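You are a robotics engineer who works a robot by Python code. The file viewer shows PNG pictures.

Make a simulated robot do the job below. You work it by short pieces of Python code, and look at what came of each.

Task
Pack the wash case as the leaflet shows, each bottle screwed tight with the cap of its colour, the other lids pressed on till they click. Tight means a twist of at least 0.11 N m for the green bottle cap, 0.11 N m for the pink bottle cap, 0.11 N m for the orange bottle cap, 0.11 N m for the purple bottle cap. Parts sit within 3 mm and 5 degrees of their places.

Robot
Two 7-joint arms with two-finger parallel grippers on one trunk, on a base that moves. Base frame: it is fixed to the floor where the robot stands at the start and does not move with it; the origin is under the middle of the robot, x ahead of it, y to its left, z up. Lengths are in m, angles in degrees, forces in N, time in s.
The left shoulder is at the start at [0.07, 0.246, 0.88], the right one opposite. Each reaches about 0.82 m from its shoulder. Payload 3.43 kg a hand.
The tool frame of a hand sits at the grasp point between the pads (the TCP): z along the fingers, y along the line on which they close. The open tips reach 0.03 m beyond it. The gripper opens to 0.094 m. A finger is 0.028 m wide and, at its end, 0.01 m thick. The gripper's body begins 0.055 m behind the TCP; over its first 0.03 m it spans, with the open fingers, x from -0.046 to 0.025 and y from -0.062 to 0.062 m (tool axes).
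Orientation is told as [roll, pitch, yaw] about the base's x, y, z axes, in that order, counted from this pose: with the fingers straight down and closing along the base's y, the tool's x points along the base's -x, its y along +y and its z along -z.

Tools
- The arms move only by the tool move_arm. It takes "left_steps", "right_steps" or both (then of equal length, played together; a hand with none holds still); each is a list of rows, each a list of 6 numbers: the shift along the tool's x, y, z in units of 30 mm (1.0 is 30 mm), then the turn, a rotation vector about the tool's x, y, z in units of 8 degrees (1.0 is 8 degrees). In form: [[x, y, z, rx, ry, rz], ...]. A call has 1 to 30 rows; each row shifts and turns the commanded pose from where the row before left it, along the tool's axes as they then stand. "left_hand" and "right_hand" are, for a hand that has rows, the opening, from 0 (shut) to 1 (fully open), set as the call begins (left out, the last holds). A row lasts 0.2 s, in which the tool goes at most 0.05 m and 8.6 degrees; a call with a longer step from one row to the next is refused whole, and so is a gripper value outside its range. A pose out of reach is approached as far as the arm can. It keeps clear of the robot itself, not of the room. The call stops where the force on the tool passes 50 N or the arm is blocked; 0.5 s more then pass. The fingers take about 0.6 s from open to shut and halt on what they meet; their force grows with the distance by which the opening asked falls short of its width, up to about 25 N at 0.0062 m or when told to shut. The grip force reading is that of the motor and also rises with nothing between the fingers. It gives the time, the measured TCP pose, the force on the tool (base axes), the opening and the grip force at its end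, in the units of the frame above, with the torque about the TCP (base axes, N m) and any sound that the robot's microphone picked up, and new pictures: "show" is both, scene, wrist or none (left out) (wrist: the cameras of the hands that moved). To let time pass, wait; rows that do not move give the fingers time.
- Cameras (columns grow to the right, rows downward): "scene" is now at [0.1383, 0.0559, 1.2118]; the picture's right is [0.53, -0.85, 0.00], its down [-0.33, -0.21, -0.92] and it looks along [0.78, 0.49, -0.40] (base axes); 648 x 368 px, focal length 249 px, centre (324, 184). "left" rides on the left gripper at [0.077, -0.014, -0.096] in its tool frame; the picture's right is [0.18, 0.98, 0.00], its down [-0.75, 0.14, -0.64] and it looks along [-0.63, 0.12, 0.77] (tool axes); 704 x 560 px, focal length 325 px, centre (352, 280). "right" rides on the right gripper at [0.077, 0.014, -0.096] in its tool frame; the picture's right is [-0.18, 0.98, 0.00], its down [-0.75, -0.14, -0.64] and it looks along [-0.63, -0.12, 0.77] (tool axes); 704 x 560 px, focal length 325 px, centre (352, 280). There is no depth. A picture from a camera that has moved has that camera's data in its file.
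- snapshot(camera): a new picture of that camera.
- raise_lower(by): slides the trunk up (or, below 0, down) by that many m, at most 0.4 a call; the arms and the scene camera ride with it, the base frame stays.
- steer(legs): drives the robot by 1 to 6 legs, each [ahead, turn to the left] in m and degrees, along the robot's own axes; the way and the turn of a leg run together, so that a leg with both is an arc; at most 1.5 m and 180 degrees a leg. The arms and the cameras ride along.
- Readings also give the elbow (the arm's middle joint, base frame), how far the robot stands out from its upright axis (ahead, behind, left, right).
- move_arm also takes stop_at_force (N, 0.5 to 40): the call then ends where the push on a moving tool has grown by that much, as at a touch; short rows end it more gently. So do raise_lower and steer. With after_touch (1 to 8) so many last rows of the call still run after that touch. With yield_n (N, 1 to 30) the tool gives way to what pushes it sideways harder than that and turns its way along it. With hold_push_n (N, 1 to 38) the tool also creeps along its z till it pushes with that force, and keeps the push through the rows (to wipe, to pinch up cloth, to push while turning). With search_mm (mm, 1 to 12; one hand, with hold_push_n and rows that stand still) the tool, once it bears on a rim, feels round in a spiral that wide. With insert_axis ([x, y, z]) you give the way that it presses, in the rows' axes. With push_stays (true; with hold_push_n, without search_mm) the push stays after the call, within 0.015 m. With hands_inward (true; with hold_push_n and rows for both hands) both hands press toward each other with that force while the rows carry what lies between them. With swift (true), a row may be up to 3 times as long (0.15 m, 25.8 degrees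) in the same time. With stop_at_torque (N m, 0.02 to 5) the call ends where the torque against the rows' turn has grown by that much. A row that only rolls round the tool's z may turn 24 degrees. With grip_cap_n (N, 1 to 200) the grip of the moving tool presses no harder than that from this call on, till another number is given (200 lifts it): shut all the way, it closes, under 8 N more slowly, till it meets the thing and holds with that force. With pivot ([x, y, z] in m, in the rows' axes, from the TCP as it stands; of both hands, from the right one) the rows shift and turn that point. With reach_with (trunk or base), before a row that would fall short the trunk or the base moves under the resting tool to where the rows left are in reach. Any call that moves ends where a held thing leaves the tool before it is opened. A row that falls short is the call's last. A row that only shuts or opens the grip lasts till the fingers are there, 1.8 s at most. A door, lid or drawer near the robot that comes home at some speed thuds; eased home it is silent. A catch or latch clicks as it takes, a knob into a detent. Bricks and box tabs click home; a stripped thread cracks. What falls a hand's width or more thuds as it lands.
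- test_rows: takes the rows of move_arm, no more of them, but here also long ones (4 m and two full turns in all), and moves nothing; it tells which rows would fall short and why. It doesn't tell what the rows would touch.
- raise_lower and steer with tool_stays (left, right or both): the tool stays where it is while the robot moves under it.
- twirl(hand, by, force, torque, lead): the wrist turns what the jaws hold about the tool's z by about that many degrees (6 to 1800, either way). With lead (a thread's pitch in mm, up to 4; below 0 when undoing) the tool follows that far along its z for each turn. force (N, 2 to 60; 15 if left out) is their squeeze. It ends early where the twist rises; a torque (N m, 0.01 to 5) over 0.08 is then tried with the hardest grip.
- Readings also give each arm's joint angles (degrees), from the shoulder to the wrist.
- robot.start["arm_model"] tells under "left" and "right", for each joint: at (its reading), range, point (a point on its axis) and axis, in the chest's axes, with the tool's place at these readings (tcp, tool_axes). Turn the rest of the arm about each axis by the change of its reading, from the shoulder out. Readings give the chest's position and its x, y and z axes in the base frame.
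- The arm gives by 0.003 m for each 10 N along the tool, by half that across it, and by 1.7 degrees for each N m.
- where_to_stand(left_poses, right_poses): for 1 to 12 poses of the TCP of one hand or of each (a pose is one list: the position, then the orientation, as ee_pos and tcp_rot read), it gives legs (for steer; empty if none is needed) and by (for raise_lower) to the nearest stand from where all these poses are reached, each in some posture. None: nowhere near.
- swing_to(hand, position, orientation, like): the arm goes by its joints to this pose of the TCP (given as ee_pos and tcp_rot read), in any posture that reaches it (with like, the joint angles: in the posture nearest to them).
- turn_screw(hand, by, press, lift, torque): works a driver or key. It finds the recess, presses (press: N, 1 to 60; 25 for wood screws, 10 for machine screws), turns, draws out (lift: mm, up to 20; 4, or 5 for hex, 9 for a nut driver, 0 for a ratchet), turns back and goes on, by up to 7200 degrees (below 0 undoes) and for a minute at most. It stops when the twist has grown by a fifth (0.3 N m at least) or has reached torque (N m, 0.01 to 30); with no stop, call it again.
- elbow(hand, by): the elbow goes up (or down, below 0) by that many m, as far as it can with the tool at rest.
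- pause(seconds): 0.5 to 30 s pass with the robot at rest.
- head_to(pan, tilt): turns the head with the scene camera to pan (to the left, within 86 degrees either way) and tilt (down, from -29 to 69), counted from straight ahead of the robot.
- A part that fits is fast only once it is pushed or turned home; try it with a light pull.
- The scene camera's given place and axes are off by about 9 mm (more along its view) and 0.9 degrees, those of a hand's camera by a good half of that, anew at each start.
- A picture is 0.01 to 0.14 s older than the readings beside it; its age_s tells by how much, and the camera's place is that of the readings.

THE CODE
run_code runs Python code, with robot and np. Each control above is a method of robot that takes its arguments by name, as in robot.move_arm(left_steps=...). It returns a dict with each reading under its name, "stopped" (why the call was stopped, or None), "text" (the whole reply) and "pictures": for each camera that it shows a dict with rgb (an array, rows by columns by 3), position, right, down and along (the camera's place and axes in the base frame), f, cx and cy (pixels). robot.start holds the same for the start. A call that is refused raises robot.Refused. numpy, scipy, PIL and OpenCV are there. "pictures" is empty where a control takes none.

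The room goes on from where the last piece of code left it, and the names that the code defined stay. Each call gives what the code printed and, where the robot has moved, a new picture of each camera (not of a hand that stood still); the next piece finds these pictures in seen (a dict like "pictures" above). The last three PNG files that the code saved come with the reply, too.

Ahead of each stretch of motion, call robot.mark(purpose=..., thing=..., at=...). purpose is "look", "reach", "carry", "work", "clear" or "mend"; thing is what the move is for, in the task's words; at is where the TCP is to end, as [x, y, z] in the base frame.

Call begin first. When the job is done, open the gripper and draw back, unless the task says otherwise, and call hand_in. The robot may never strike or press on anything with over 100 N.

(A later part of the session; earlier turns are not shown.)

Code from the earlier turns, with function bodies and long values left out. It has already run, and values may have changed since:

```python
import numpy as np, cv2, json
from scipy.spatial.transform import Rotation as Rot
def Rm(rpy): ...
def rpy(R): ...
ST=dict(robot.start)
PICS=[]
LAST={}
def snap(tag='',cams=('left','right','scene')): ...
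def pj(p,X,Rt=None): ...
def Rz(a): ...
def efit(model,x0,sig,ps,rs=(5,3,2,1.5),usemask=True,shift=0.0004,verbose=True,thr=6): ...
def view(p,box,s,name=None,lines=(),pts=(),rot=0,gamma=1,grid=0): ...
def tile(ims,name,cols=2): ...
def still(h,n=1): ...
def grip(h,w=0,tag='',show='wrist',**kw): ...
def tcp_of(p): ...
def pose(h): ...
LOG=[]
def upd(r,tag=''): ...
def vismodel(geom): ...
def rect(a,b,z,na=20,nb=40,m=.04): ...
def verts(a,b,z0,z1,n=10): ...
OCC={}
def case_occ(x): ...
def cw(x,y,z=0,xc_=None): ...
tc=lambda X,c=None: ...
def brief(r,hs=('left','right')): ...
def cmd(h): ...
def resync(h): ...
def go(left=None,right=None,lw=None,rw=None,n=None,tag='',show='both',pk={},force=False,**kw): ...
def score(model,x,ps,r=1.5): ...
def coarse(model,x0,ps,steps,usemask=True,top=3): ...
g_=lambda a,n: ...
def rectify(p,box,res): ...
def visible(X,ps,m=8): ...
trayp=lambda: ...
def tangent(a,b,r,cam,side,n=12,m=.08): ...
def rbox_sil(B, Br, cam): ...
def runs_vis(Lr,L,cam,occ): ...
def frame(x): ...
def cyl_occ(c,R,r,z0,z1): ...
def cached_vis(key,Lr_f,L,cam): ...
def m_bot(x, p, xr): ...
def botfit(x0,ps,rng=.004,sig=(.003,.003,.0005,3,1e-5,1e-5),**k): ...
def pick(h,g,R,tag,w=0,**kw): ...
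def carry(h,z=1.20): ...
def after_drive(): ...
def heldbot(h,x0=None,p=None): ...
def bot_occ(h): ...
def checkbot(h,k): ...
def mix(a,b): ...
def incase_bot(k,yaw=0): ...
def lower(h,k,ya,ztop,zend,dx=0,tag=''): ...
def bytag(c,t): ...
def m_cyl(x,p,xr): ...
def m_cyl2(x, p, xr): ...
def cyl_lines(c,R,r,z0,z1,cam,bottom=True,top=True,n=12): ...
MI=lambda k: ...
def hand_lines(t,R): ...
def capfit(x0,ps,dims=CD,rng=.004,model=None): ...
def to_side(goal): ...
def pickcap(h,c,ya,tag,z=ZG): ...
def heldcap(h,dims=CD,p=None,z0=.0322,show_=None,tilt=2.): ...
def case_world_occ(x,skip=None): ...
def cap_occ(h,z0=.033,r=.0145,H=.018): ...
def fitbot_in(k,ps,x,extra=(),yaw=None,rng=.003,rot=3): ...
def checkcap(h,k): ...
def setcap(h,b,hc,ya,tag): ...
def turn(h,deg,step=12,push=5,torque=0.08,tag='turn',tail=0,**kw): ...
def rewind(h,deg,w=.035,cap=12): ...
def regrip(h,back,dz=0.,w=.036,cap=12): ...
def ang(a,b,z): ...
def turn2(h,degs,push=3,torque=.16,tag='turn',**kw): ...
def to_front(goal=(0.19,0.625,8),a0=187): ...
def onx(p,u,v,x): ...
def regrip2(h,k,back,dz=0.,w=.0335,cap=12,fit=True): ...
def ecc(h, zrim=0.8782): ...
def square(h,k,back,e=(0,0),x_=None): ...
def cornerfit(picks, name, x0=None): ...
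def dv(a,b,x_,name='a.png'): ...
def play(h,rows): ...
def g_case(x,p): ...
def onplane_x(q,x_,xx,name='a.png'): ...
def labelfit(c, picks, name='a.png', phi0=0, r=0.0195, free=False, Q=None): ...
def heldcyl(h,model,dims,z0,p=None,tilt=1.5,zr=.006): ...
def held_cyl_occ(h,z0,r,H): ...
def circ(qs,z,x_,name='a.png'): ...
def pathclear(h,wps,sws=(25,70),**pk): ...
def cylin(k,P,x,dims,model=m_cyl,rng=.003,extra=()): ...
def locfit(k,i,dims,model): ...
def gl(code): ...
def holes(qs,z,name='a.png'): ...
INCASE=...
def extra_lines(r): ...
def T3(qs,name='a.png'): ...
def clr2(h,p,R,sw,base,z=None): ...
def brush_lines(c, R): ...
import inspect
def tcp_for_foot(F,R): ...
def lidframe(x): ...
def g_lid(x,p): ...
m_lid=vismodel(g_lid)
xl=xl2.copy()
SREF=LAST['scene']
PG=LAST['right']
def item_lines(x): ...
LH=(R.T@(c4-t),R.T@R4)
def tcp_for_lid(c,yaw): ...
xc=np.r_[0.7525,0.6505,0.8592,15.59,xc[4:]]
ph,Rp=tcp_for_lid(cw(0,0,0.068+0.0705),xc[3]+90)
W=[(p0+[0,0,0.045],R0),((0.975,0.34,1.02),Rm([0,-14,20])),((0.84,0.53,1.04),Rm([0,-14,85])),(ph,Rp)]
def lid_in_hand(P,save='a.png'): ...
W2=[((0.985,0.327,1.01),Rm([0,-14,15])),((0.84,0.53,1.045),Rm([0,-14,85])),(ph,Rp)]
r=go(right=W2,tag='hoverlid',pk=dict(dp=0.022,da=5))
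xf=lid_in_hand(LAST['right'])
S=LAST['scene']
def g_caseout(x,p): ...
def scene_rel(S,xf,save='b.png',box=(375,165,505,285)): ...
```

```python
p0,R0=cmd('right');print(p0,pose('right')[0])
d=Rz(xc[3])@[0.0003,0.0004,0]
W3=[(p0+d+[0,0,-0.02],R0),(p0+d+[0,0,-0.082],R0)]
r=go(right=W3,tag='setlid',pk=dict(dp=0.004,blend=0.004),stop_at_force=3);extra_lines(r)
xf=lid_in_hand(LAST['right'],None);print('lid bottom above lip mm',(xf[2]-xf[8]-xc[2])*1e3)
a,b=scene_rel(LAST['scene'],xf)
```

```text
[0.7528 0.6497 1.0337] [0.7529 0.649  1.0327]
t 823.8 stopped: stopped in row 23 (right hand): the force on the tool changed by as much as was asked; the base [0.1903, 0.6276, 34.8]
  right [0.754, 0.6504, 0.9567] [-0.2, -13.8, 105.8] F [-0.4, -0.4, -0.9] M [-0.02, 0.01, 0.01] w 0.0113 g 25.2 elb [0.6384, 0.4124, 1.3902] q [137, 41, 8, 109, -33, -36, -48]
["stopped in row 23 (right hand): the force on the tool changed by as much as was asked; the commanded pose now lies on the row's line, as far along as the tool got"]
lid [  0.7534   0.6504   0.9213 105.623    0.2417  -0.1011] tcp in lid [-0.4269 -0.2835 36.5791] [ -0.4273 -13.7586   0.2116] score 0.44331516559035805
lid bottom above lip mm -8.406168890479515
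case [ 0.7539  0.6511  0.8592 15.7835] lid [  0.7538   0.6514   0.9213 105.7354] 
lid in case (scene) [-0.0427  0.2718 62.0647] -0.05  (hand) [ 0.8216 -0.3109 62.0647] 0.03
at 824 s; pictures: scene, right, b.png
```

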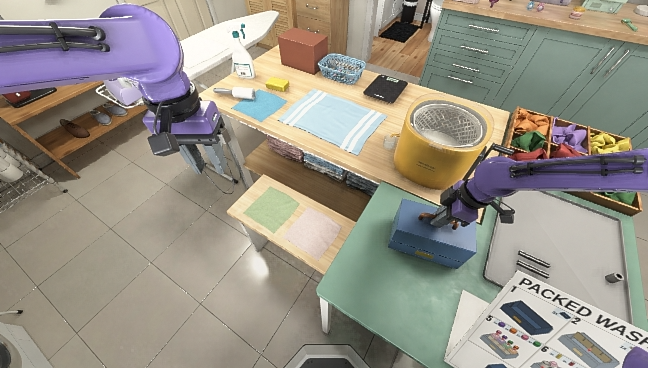

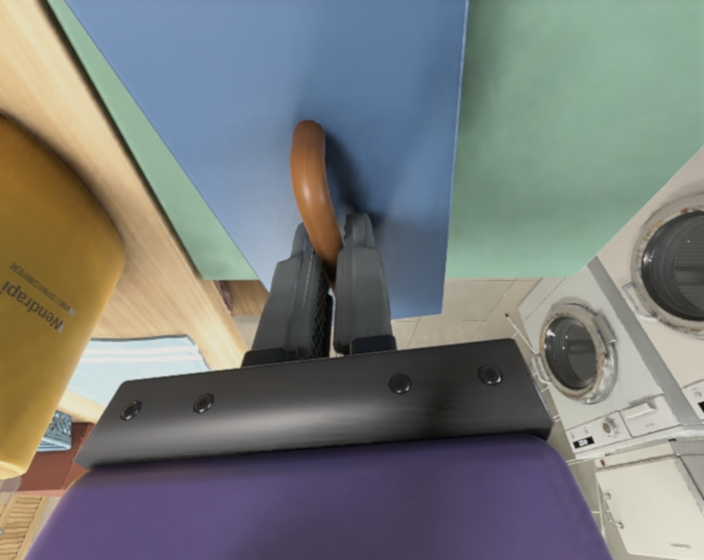

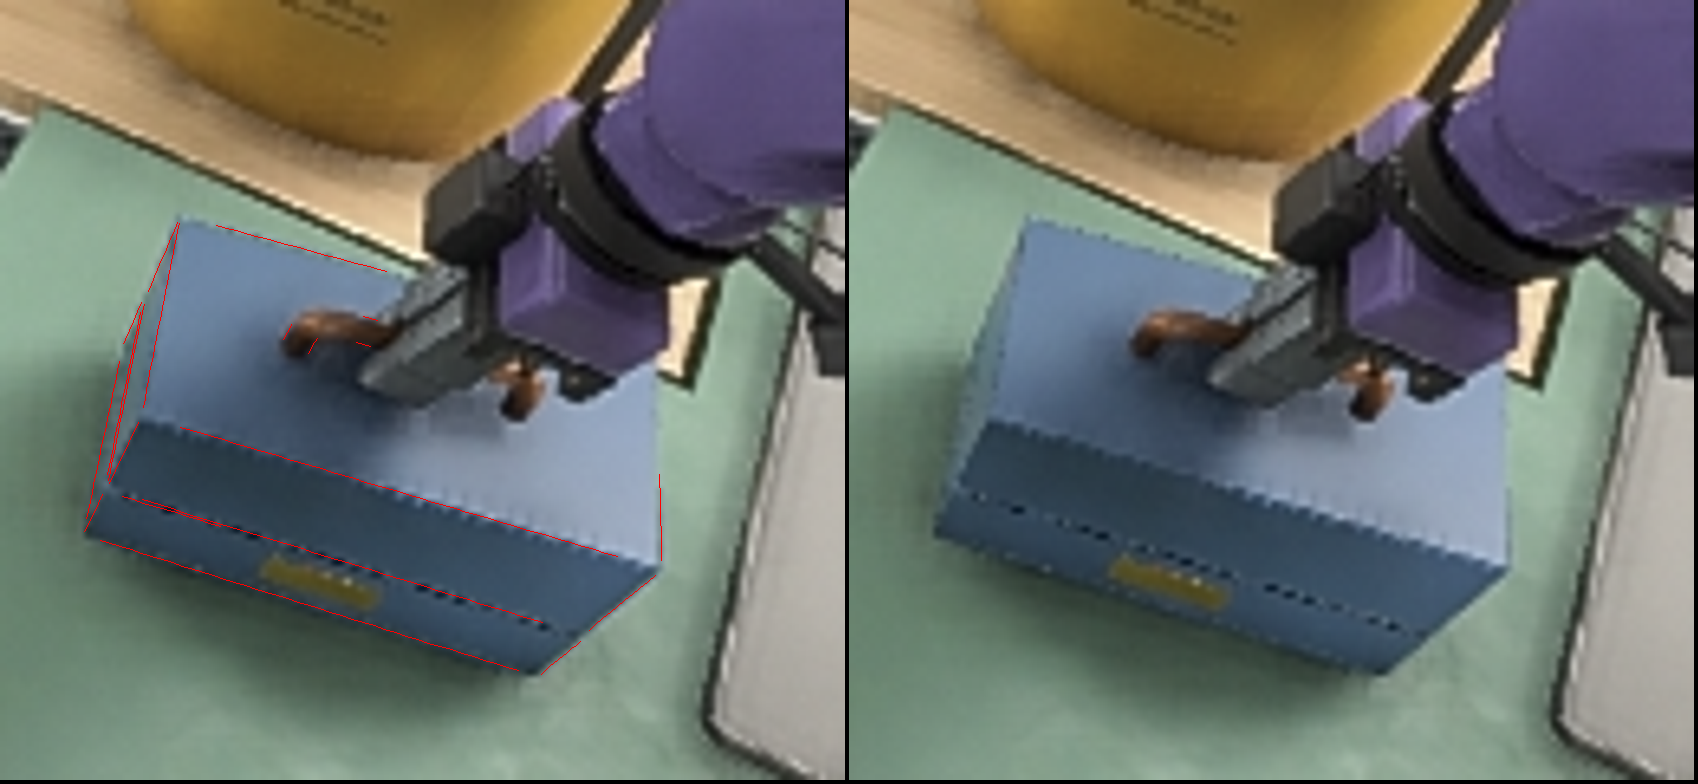

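```python
SSET=LAST['scene'];t0,R=pose('right')
robot.mark(purpose='work',thing='wash case lid',at=[float(v) for v in t0-[0,0,0.002]])
ax=[float(v) for v in R.T@[0,0,-1]];print(ax)
r=upd(robot.move_arm(**still('right',8),hold_push_n=25,insert_axis=ax,show='both'),'presslid');brief(r,['right']);extra_lines(r);resync('right')
print(r['text'][:1500])
xf=lid_in_hand(LAST['right'],None);print('lid bottom above lip mm',(xf[2]-xf[8]-xc[2])*1e3)
box=(375,185,490,280)
tile([view(SSET,box,7),view(LAST['scene'],box,7)],'b.png')
```

```text
[0.23955695514024328, 0.003028519552037012, 0.9708775892527627]
t 825.6 stopped:  base [0.1902, 0.6276, 34.8]
  right [0.7516, 0.6497, 0.9569] [-0.7, -13.8, 105.9] F [-2.8, -4.8, 23.4] M [-0.23, 0.01, -0.05] w 0.0114 g 25.5 elb [0.6397, 0.417, 1.3885] q [136, 41, 8, 108, -33, -36, -48]
  extra {'right_mean force': [-1.05, -3.27, 17.44], 'heard': 'snap'}
['heard: snap']
time: 825.6
left_ee_pos: [0.4298, 1.067, 1.2123]
left_tcp_rot: [-0.1, -0.2, 35.1]
left_wrist_force: [-0.3, 0.2, 0.1]
left_mean force: [0.06, 0.18, 0.08]
left_moment: [0.0, 0.0, -0.03]
left_width: 0.0308
left_grip_force: 0.0
left_joint angles: [160.6, 35.1, 29.9, 109.4, -15.6, -88.1, 62.7]
left_elbow: [0.1011, 1.0581, 1.4727]
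right_ee_pos: [0.7516, 0.6497, 0.9569]
right_tcp_rot: [-0.7, -13.8, 105.9]
right_wrist_force: [-2.8, -4.8, 23.4]
right_mean force: [-1.05, -3.27, 17.44]
right_moment: [-0.23, 0.01, -0.05]
right_width: 0.0114
right_grip_force: 25.5
right_joint angles: [135.7, 40.7, 7.8, 108.2, -33.3, -35.5, -48.3]
right_elbow: [0.6397, 0.417, 1.3885]
right joints allow a turn about the tool's z of: [290.0, -150.0]
trunk travel left (down, up): [-0.827, 0.013]
robot x, y, heading: [0.1902, 0.6276, 34.8]
stands out: [0.52, 0.272, 0.48, 0.506]
chest position: [0.1859, 0.627, 1.2469]
chest axes: [[0.8186, 0.5744, 0.003], [-0.5744, 0.8186, -0.001], [-0.003, -0.0009, 1.0]]
head pan, tilt: [0.0, 52.0]
heard: snap
stops so far: 2
lid [  0.7514   0.6503   0.9206 105.5784  -0.2516  -0.0502] tcp in lid [-0.4047 -0.3073 36.5615] [ -0.4023 -13.7445   0.2084] score 0.43684900541264177
lid bottom above lip mm -9.095863664315695
at 826 s; pictures: scene, left, b.png
```

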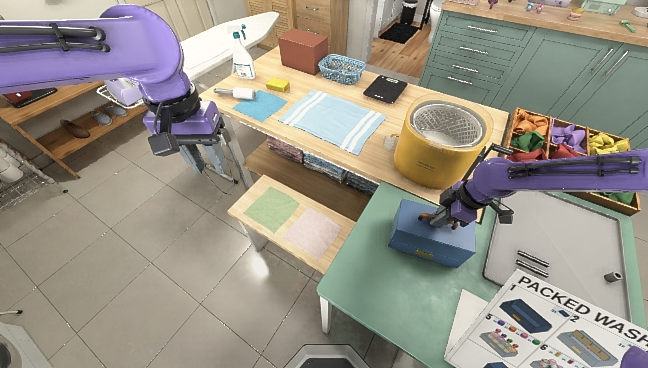

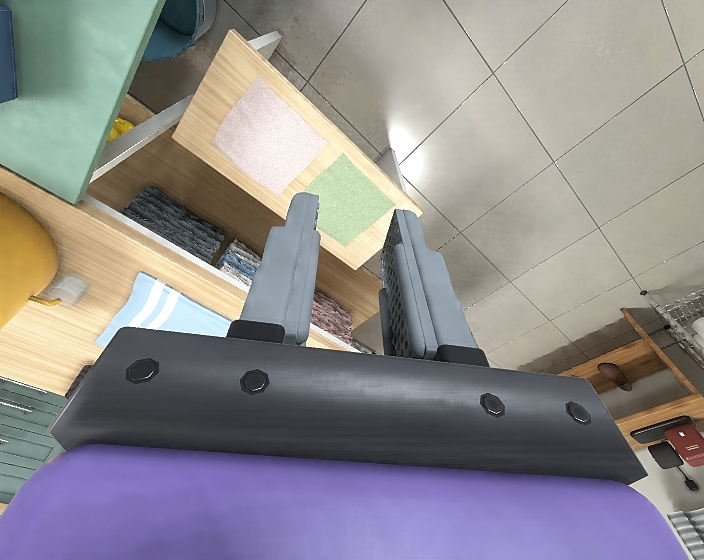

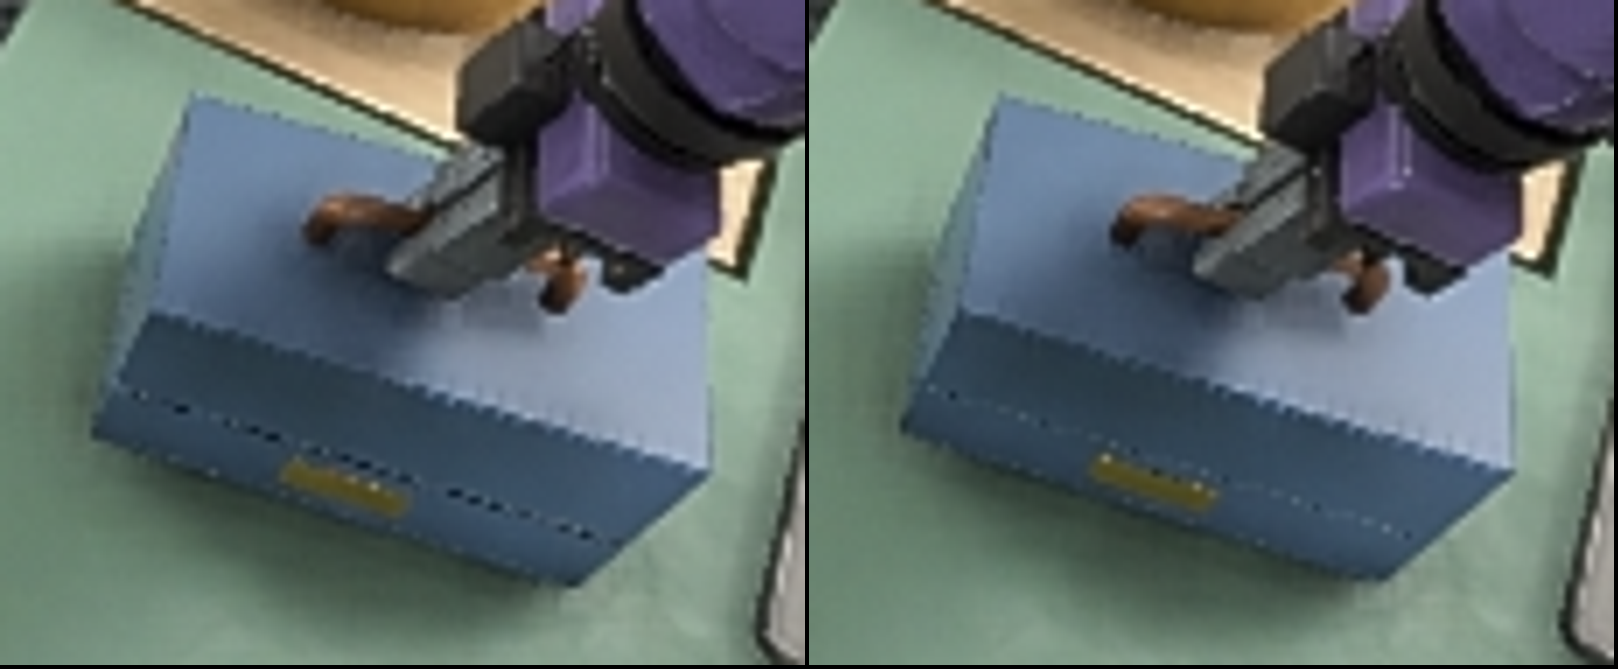

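```python
r=upd(robot.pause(seconds=0.5),'afterpress');brief(r,['right']);resync('right')
p0,R0=cmd('right');print(p0)
```

```text
t 826.1 stopped:  base [0.1902, 0.6276, 34.8]
  right [0.7516, 0.6497, 0.9569] [-0.7, -13.8, 105.9] F [-1.9, -4.5, 22.9] M [-0.4, -0.06, -0.13] w 0.0114 g 24.3 elb [0.6397, 0.417, 1.3885] q [136, 41, 8, 108, -33, -36, -48]
  extra {'right_mean force': [-1.7, -5.57, 23.05]}
[0.7516 0.6497 0.9569]
at 826 s; pictures: scene
```

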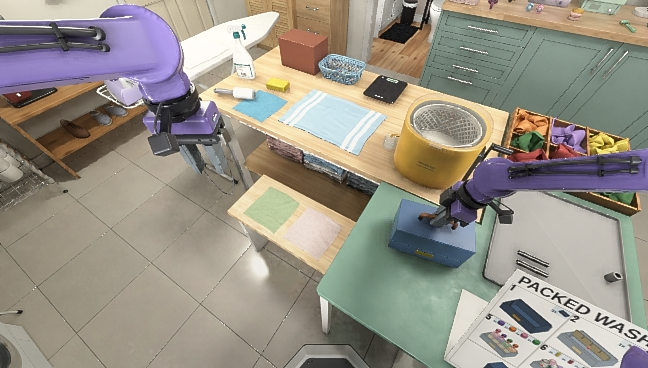

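```python
import linecache
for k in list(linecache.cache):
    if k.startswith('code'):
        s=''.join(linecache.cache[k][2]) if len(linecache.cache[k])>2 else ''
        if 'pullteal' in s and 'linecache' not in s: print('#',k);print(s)
for p in PICS:
    if p['tag'] in('settealcap','pressteal','pullteal') and p['cam']!='scene': print(p['tag'],p['cam'],p['t'],tcp_of(p)[0],[k for k in p if 'force' in k])
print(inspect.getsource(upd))
```

```text
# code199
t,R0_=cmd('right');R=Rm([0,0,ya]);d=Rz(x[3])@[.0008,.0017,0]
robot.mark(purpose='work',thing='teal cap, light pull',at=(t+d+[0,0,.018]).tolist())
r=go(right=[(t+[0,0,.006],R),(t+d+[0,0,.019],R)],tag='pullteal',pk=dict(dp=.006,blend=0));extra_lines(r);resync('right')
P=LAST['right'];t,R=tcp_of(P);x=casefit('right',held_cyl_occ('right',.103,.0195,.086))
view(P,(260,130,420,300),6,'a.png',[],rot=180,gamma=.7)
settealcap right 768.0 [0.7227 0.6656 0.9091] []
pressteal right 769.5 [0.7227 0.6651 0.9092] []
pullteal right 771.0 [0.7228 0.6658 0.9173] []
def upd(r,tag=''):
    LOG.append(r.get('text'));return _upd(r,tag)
at 826 s; pictures: none, as the robot has not moved
```

```python
for s in LOG:
    if s and any(('time: %s'%v) in s for v in('768.0','769.5','771.0')):
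        print([l for l in s.split('\n') if l.startswith(('time','right_ee','right_wrist','right_mean','heard','right_moment'))])
```

```text
['time: 768.0', 'right_ee_pos: [0.7232, 0.6652, 0.9084]', 'right_wrist_force: [-0.2, 0.1, 0.3]', 'right_moment: [-0.01, -0.01, 0.0]']
['time: 769.5', 'right_ee_pos: [0.7232, 0.6659, 0.9091]', 'right_wrist_force: [-0.3, -2.0, 20.0]', 'right_mean force: [-0.09, -1.09, 15.73]', 'right_moment: [-0.05, 0.02, 0.01]', 'heard: snap']
['time: 771.0', 'right_ee_pos: [0.7233, 0.6661, 0.9171]', 'right_wrist_force: [0.4, -0.8, -1.1]', 'right_moment: [-0.02, 0.03, -0.01]']
at 826 s; pictures: none, as the robot has not moved
```

```python
p0,R0=cmd('right');SPR=LAST['scene']
robot.mark(purpose='work',thing='wash case lid, light pull',at=[float(v) for v in p0+[0,0,0.001]])
r=go(right=[(p0+[0,0,0.016],R0)],n=10,tag='pulllid',stop_at_force=27);extra_lines(r);resync('right')
xf=lid_in_hand(LAST['right'],None);print('lid bottom above lip mm',(xf[2]-xf[8]-xc[2])*1e3)
tile([view(SPR,box,7),view(LAST['scene'],box,7)],'b.png')
```

```text
t 828.7 stopped:  base [0.1903, 0.6276, 34.8]
  right [0.7554, 0.651, 0.9568] [0.0, -13.7, 105.6] F [0.1, 0.4, -12.3] M [0.0, 0.04, 0.03] w 0.0117 g 25.3 elb [0.6402, 0.4145, 1.3883] q [137, 40, 8, 109, -32, -36, -48]
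[]
lid [  0.7552   0.6511   0.9211 105.4841   0.0185  -0.0042] tcp in lid [-0.3831 -0.387  36.5053] [ -0.0501 -13.6709   0.1265] score 0.42956484302191117
lid bottom above lip mm -8.5768443109564
at 829 s; pictures: scene, left, b.png
```

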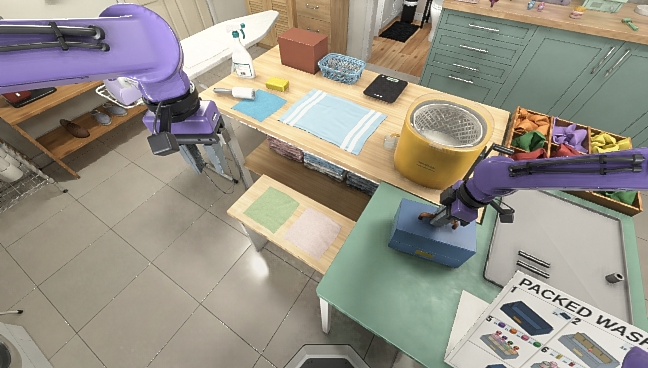

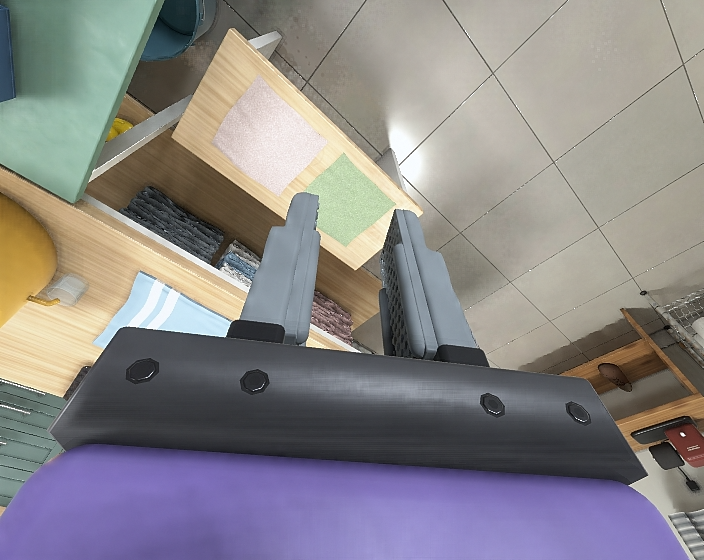

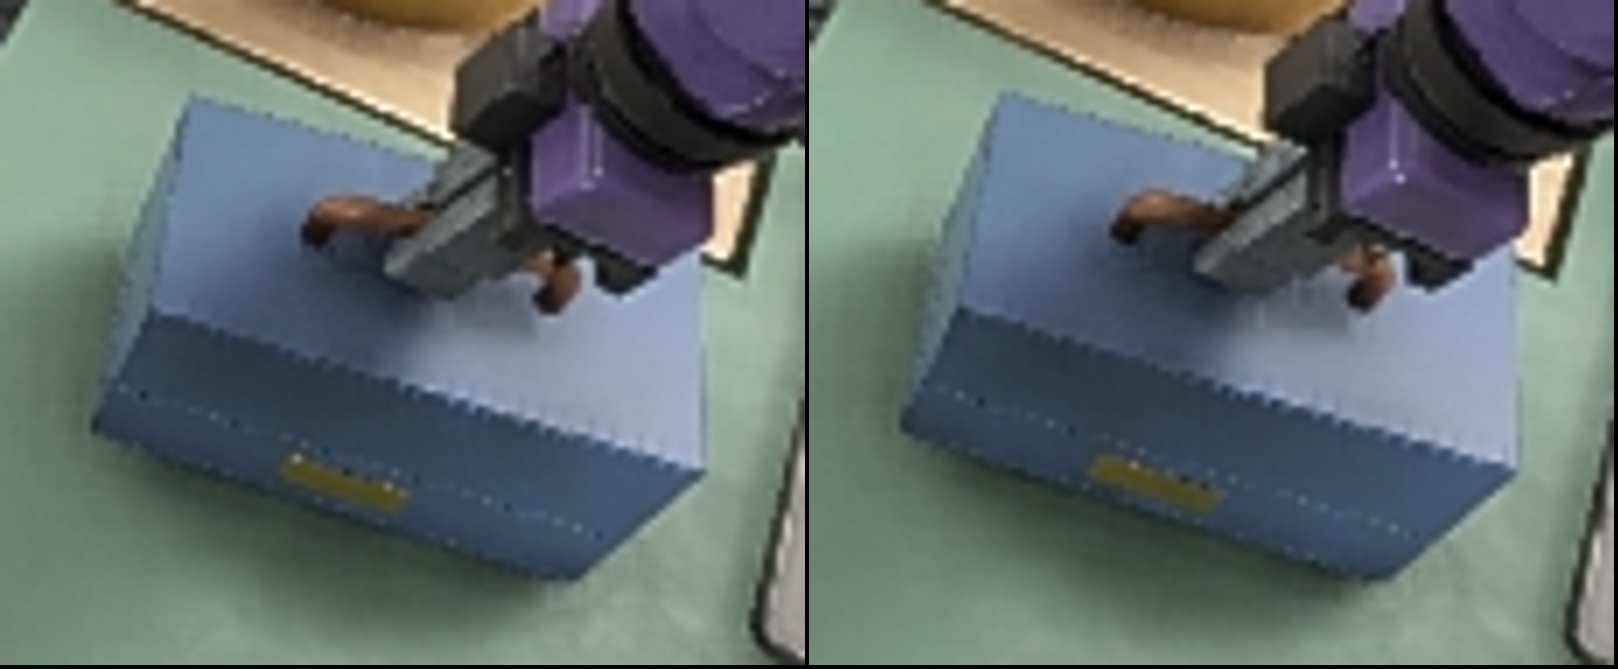

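```python
p0,R0=cmd('right')
pe=p0+Rz(xc[3])@[0.0,-0.085,0.135];Re=Rm([0,-4,100])
robot.mark(purpose='clear',thing='wash case lid',at=[float(v) for v in pe])
r=go(right=[(p0+[0,0,-0.0052],R0)],n=2,tag='easelid',show='none');extra_lines(r);resync('right')
r=grip('right',0.05,tag='openlid',show='none');extra_lines(r);resync('right')
p0,R0=cmd('right')
W=[(p0+[0,-0.004,0.055],R0),(pe,Re)]
pathclear('right',W)
r=go(right=W,rw=0.07,tag='final',pk=dict(dp=0.03));extra_lines(r)
P=LAST['right'];view(P,(0,0,704,560),1.5,'a.png',rot=180)
tile([view(SREF,box,7),view(LAST['scene'],box,7)],'b.png')
```

```text
t 829.4 stopped:  base [0.1902, 0.6276, 34.8]
  right [0.7549, 0.6502, 0.9562] [-0.3, -13.7, 105.7] F [-0.8, 0.0, -5.0] M [-0.02, -0.1, -0.04] w 0.0117 g 25.1 elb [0.6388, 0.4172, 1.3856] q [136, 40, 8, 108, -33, -36, -48]
[]
t 830.1 stopped:  base [0.1902, 0.6276, 34.8]
  right [0.7548, 0.6501, 0.9565] [-0.3, -13.7, 105.7] F [-0.7, -0.7, -0.3] M [-0.08, 0.01, -0.03] w 0.0502 g 0.0 elb [0.6388, 0.4172, 1.3856] q [136, 40, 8, 108, -33, -36, -48]
  extra {'right_mean force': [-0.56, 0.33, -1.41]}
[]
[(0.1, 'hand'), (0.102, 'hand'), (0.103, 'hand'), (0.102, 'hand'), (0.101, 'hand'), (0.101, 'hand'), (0.104, 'hand'), (0.109, 'hand'), (0.116, 'hand')]
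t 832.3 stopped:  base [0.1902, 0.6276, 34.8]
  right [0.7774, 0.5695, 1.0919] [0.3, -4.2, 99.7] F [0.1, 0.1, -0.5] M [-0.02, -0.01, 0.04] w 0.0704 g 0.1 elb [0.5641, 0.3675, 1.4566] q [165, 38, -7, 111, -23, -62, -41]
[]
at 832 s; pictures: scene, right, a.png, b.png
```

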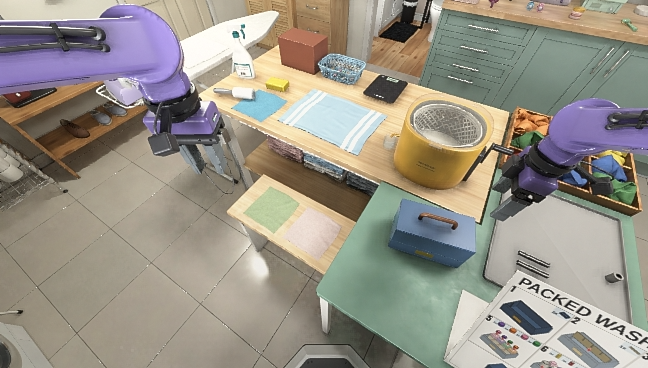

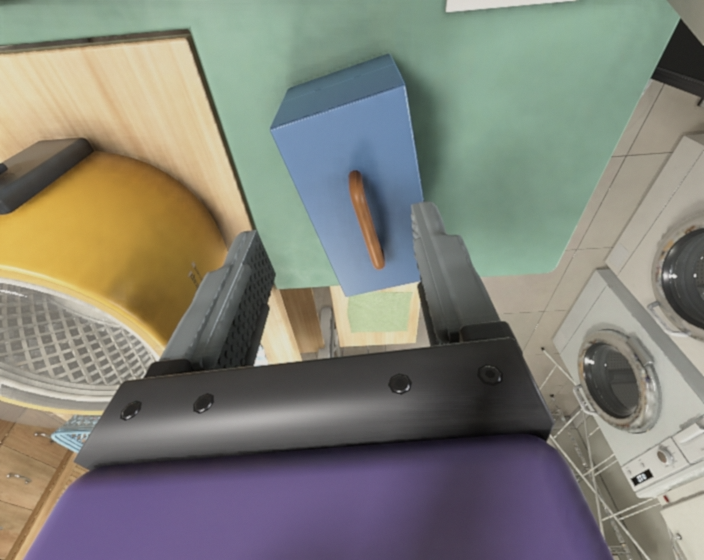

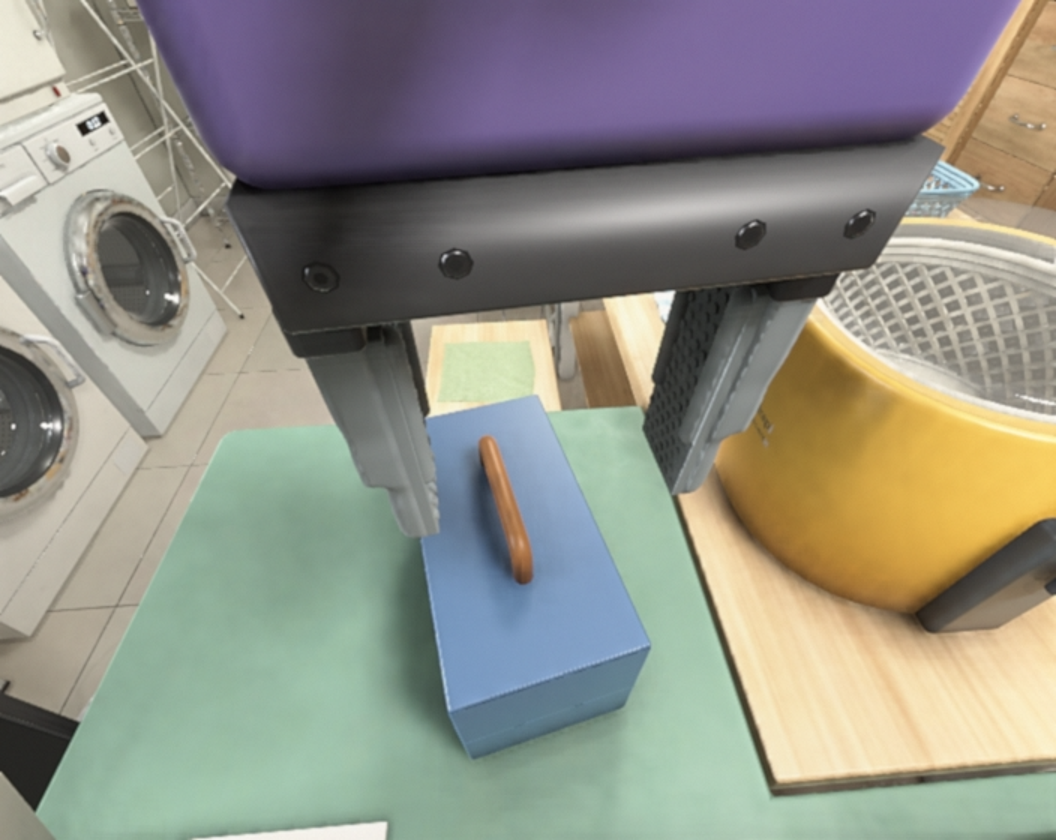

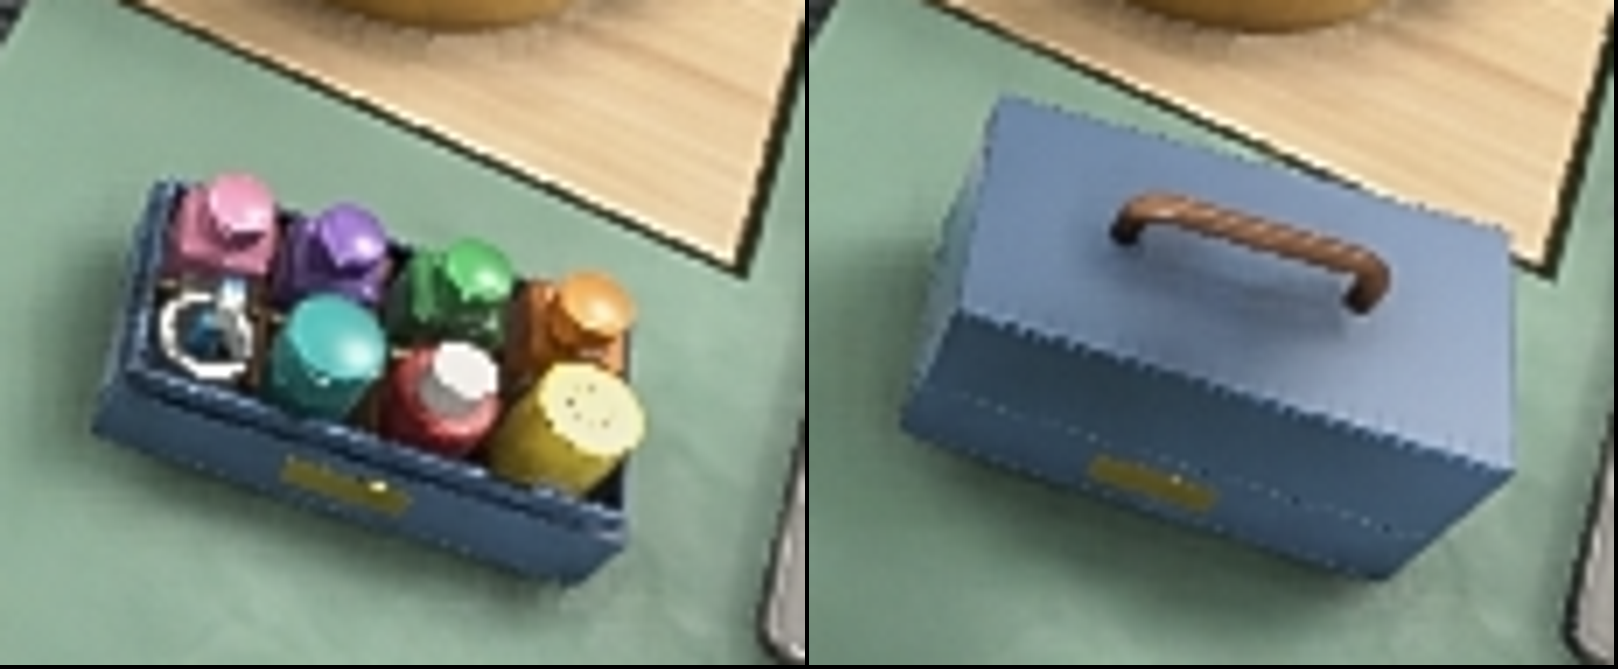

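```python
snap('end');P=LAST['right'];S=LAST['scene']
x0=np.r_[cw(0,0,0.061),xc[3]+90,0,0,xl[6:]];OCC[P['id']]=[]
xe=coarse(m_lid,x0,[P],{0:g_(.004,17),1:g_(.004,17)})
xe=efit(m_lid,xe,[.002,.002,.002,.5,1,1]+[1e-6]*6,[P],rs=(2,1.5,1.2),shift=1e-6)
print('lid in earlier case frame',tc(xe[:3])*1e3,xe[3]-90-xc[3],'tilts',xe[4:6],'rim',(xe[2]-xe[8]-xc[2])*1e3)
tile([view(P,(260,40,440,190),4.5,rot=180,gamma=.8),view(S,(370,160,648,330),3.2)],'a.png')
print(ST['left_width'],ST['right_width'])
```

```text
fit [  0.7543   0.6502   0.9214 105.322   -0.6746   0.6892   0.2039   0.1078   0.0705   0.0269   0.0057   0.0452] 
  sd [0.0001 0.0001 0.0003 0.0741 0.1689 0.104  0.     0.     0.     0.     0.     0.    ] 
  n/med [(171, 0.11)]
lid in earlier case frame [ 1.6117 -0.7941 62.2051] -0.26799061907376753 tilts [-0.6746  0.6892] rim -8.265801337217438
0.0308 0.0704
at 832 s; pictures: a.png
```

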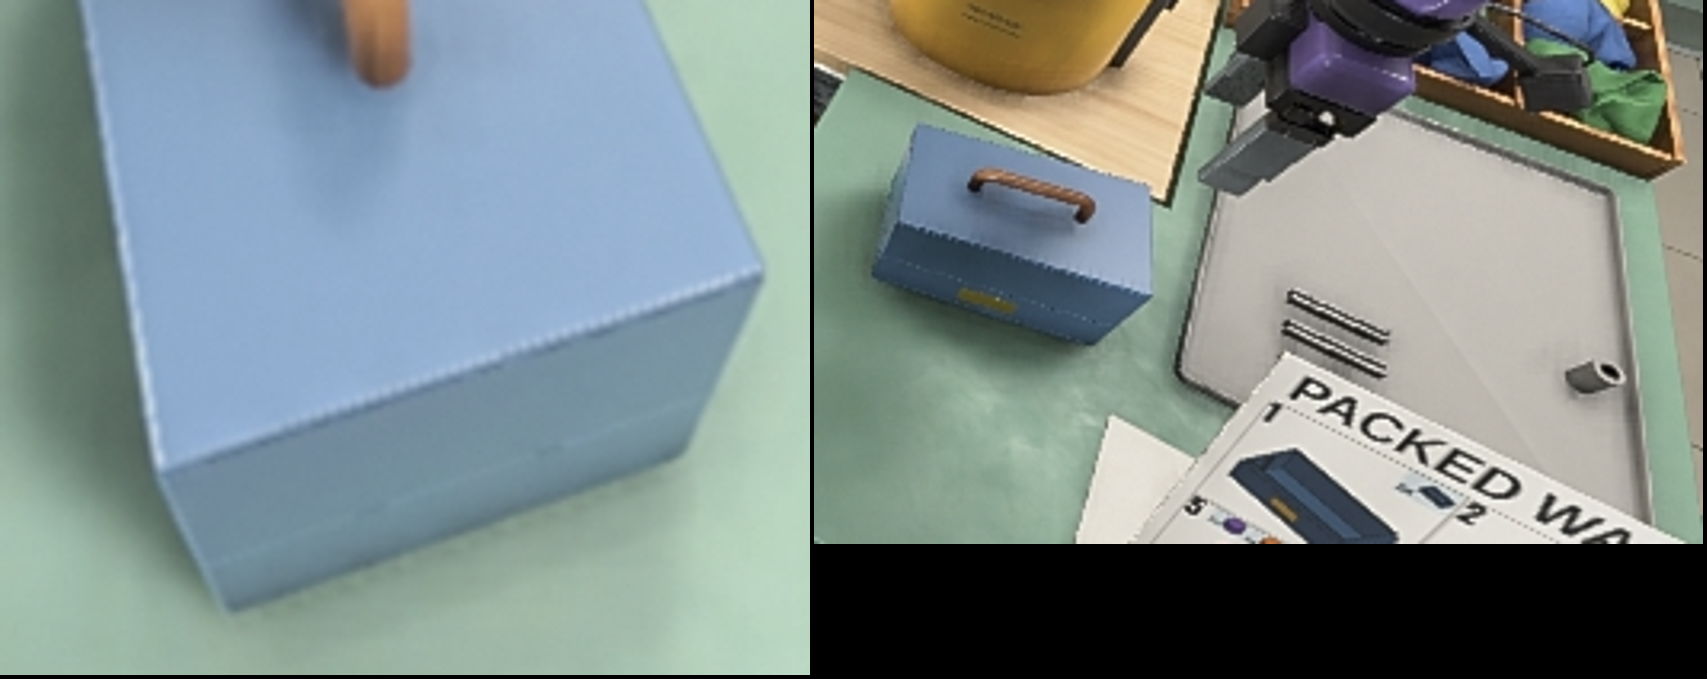

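Request:
hand_in()

```text
Handed in.
```

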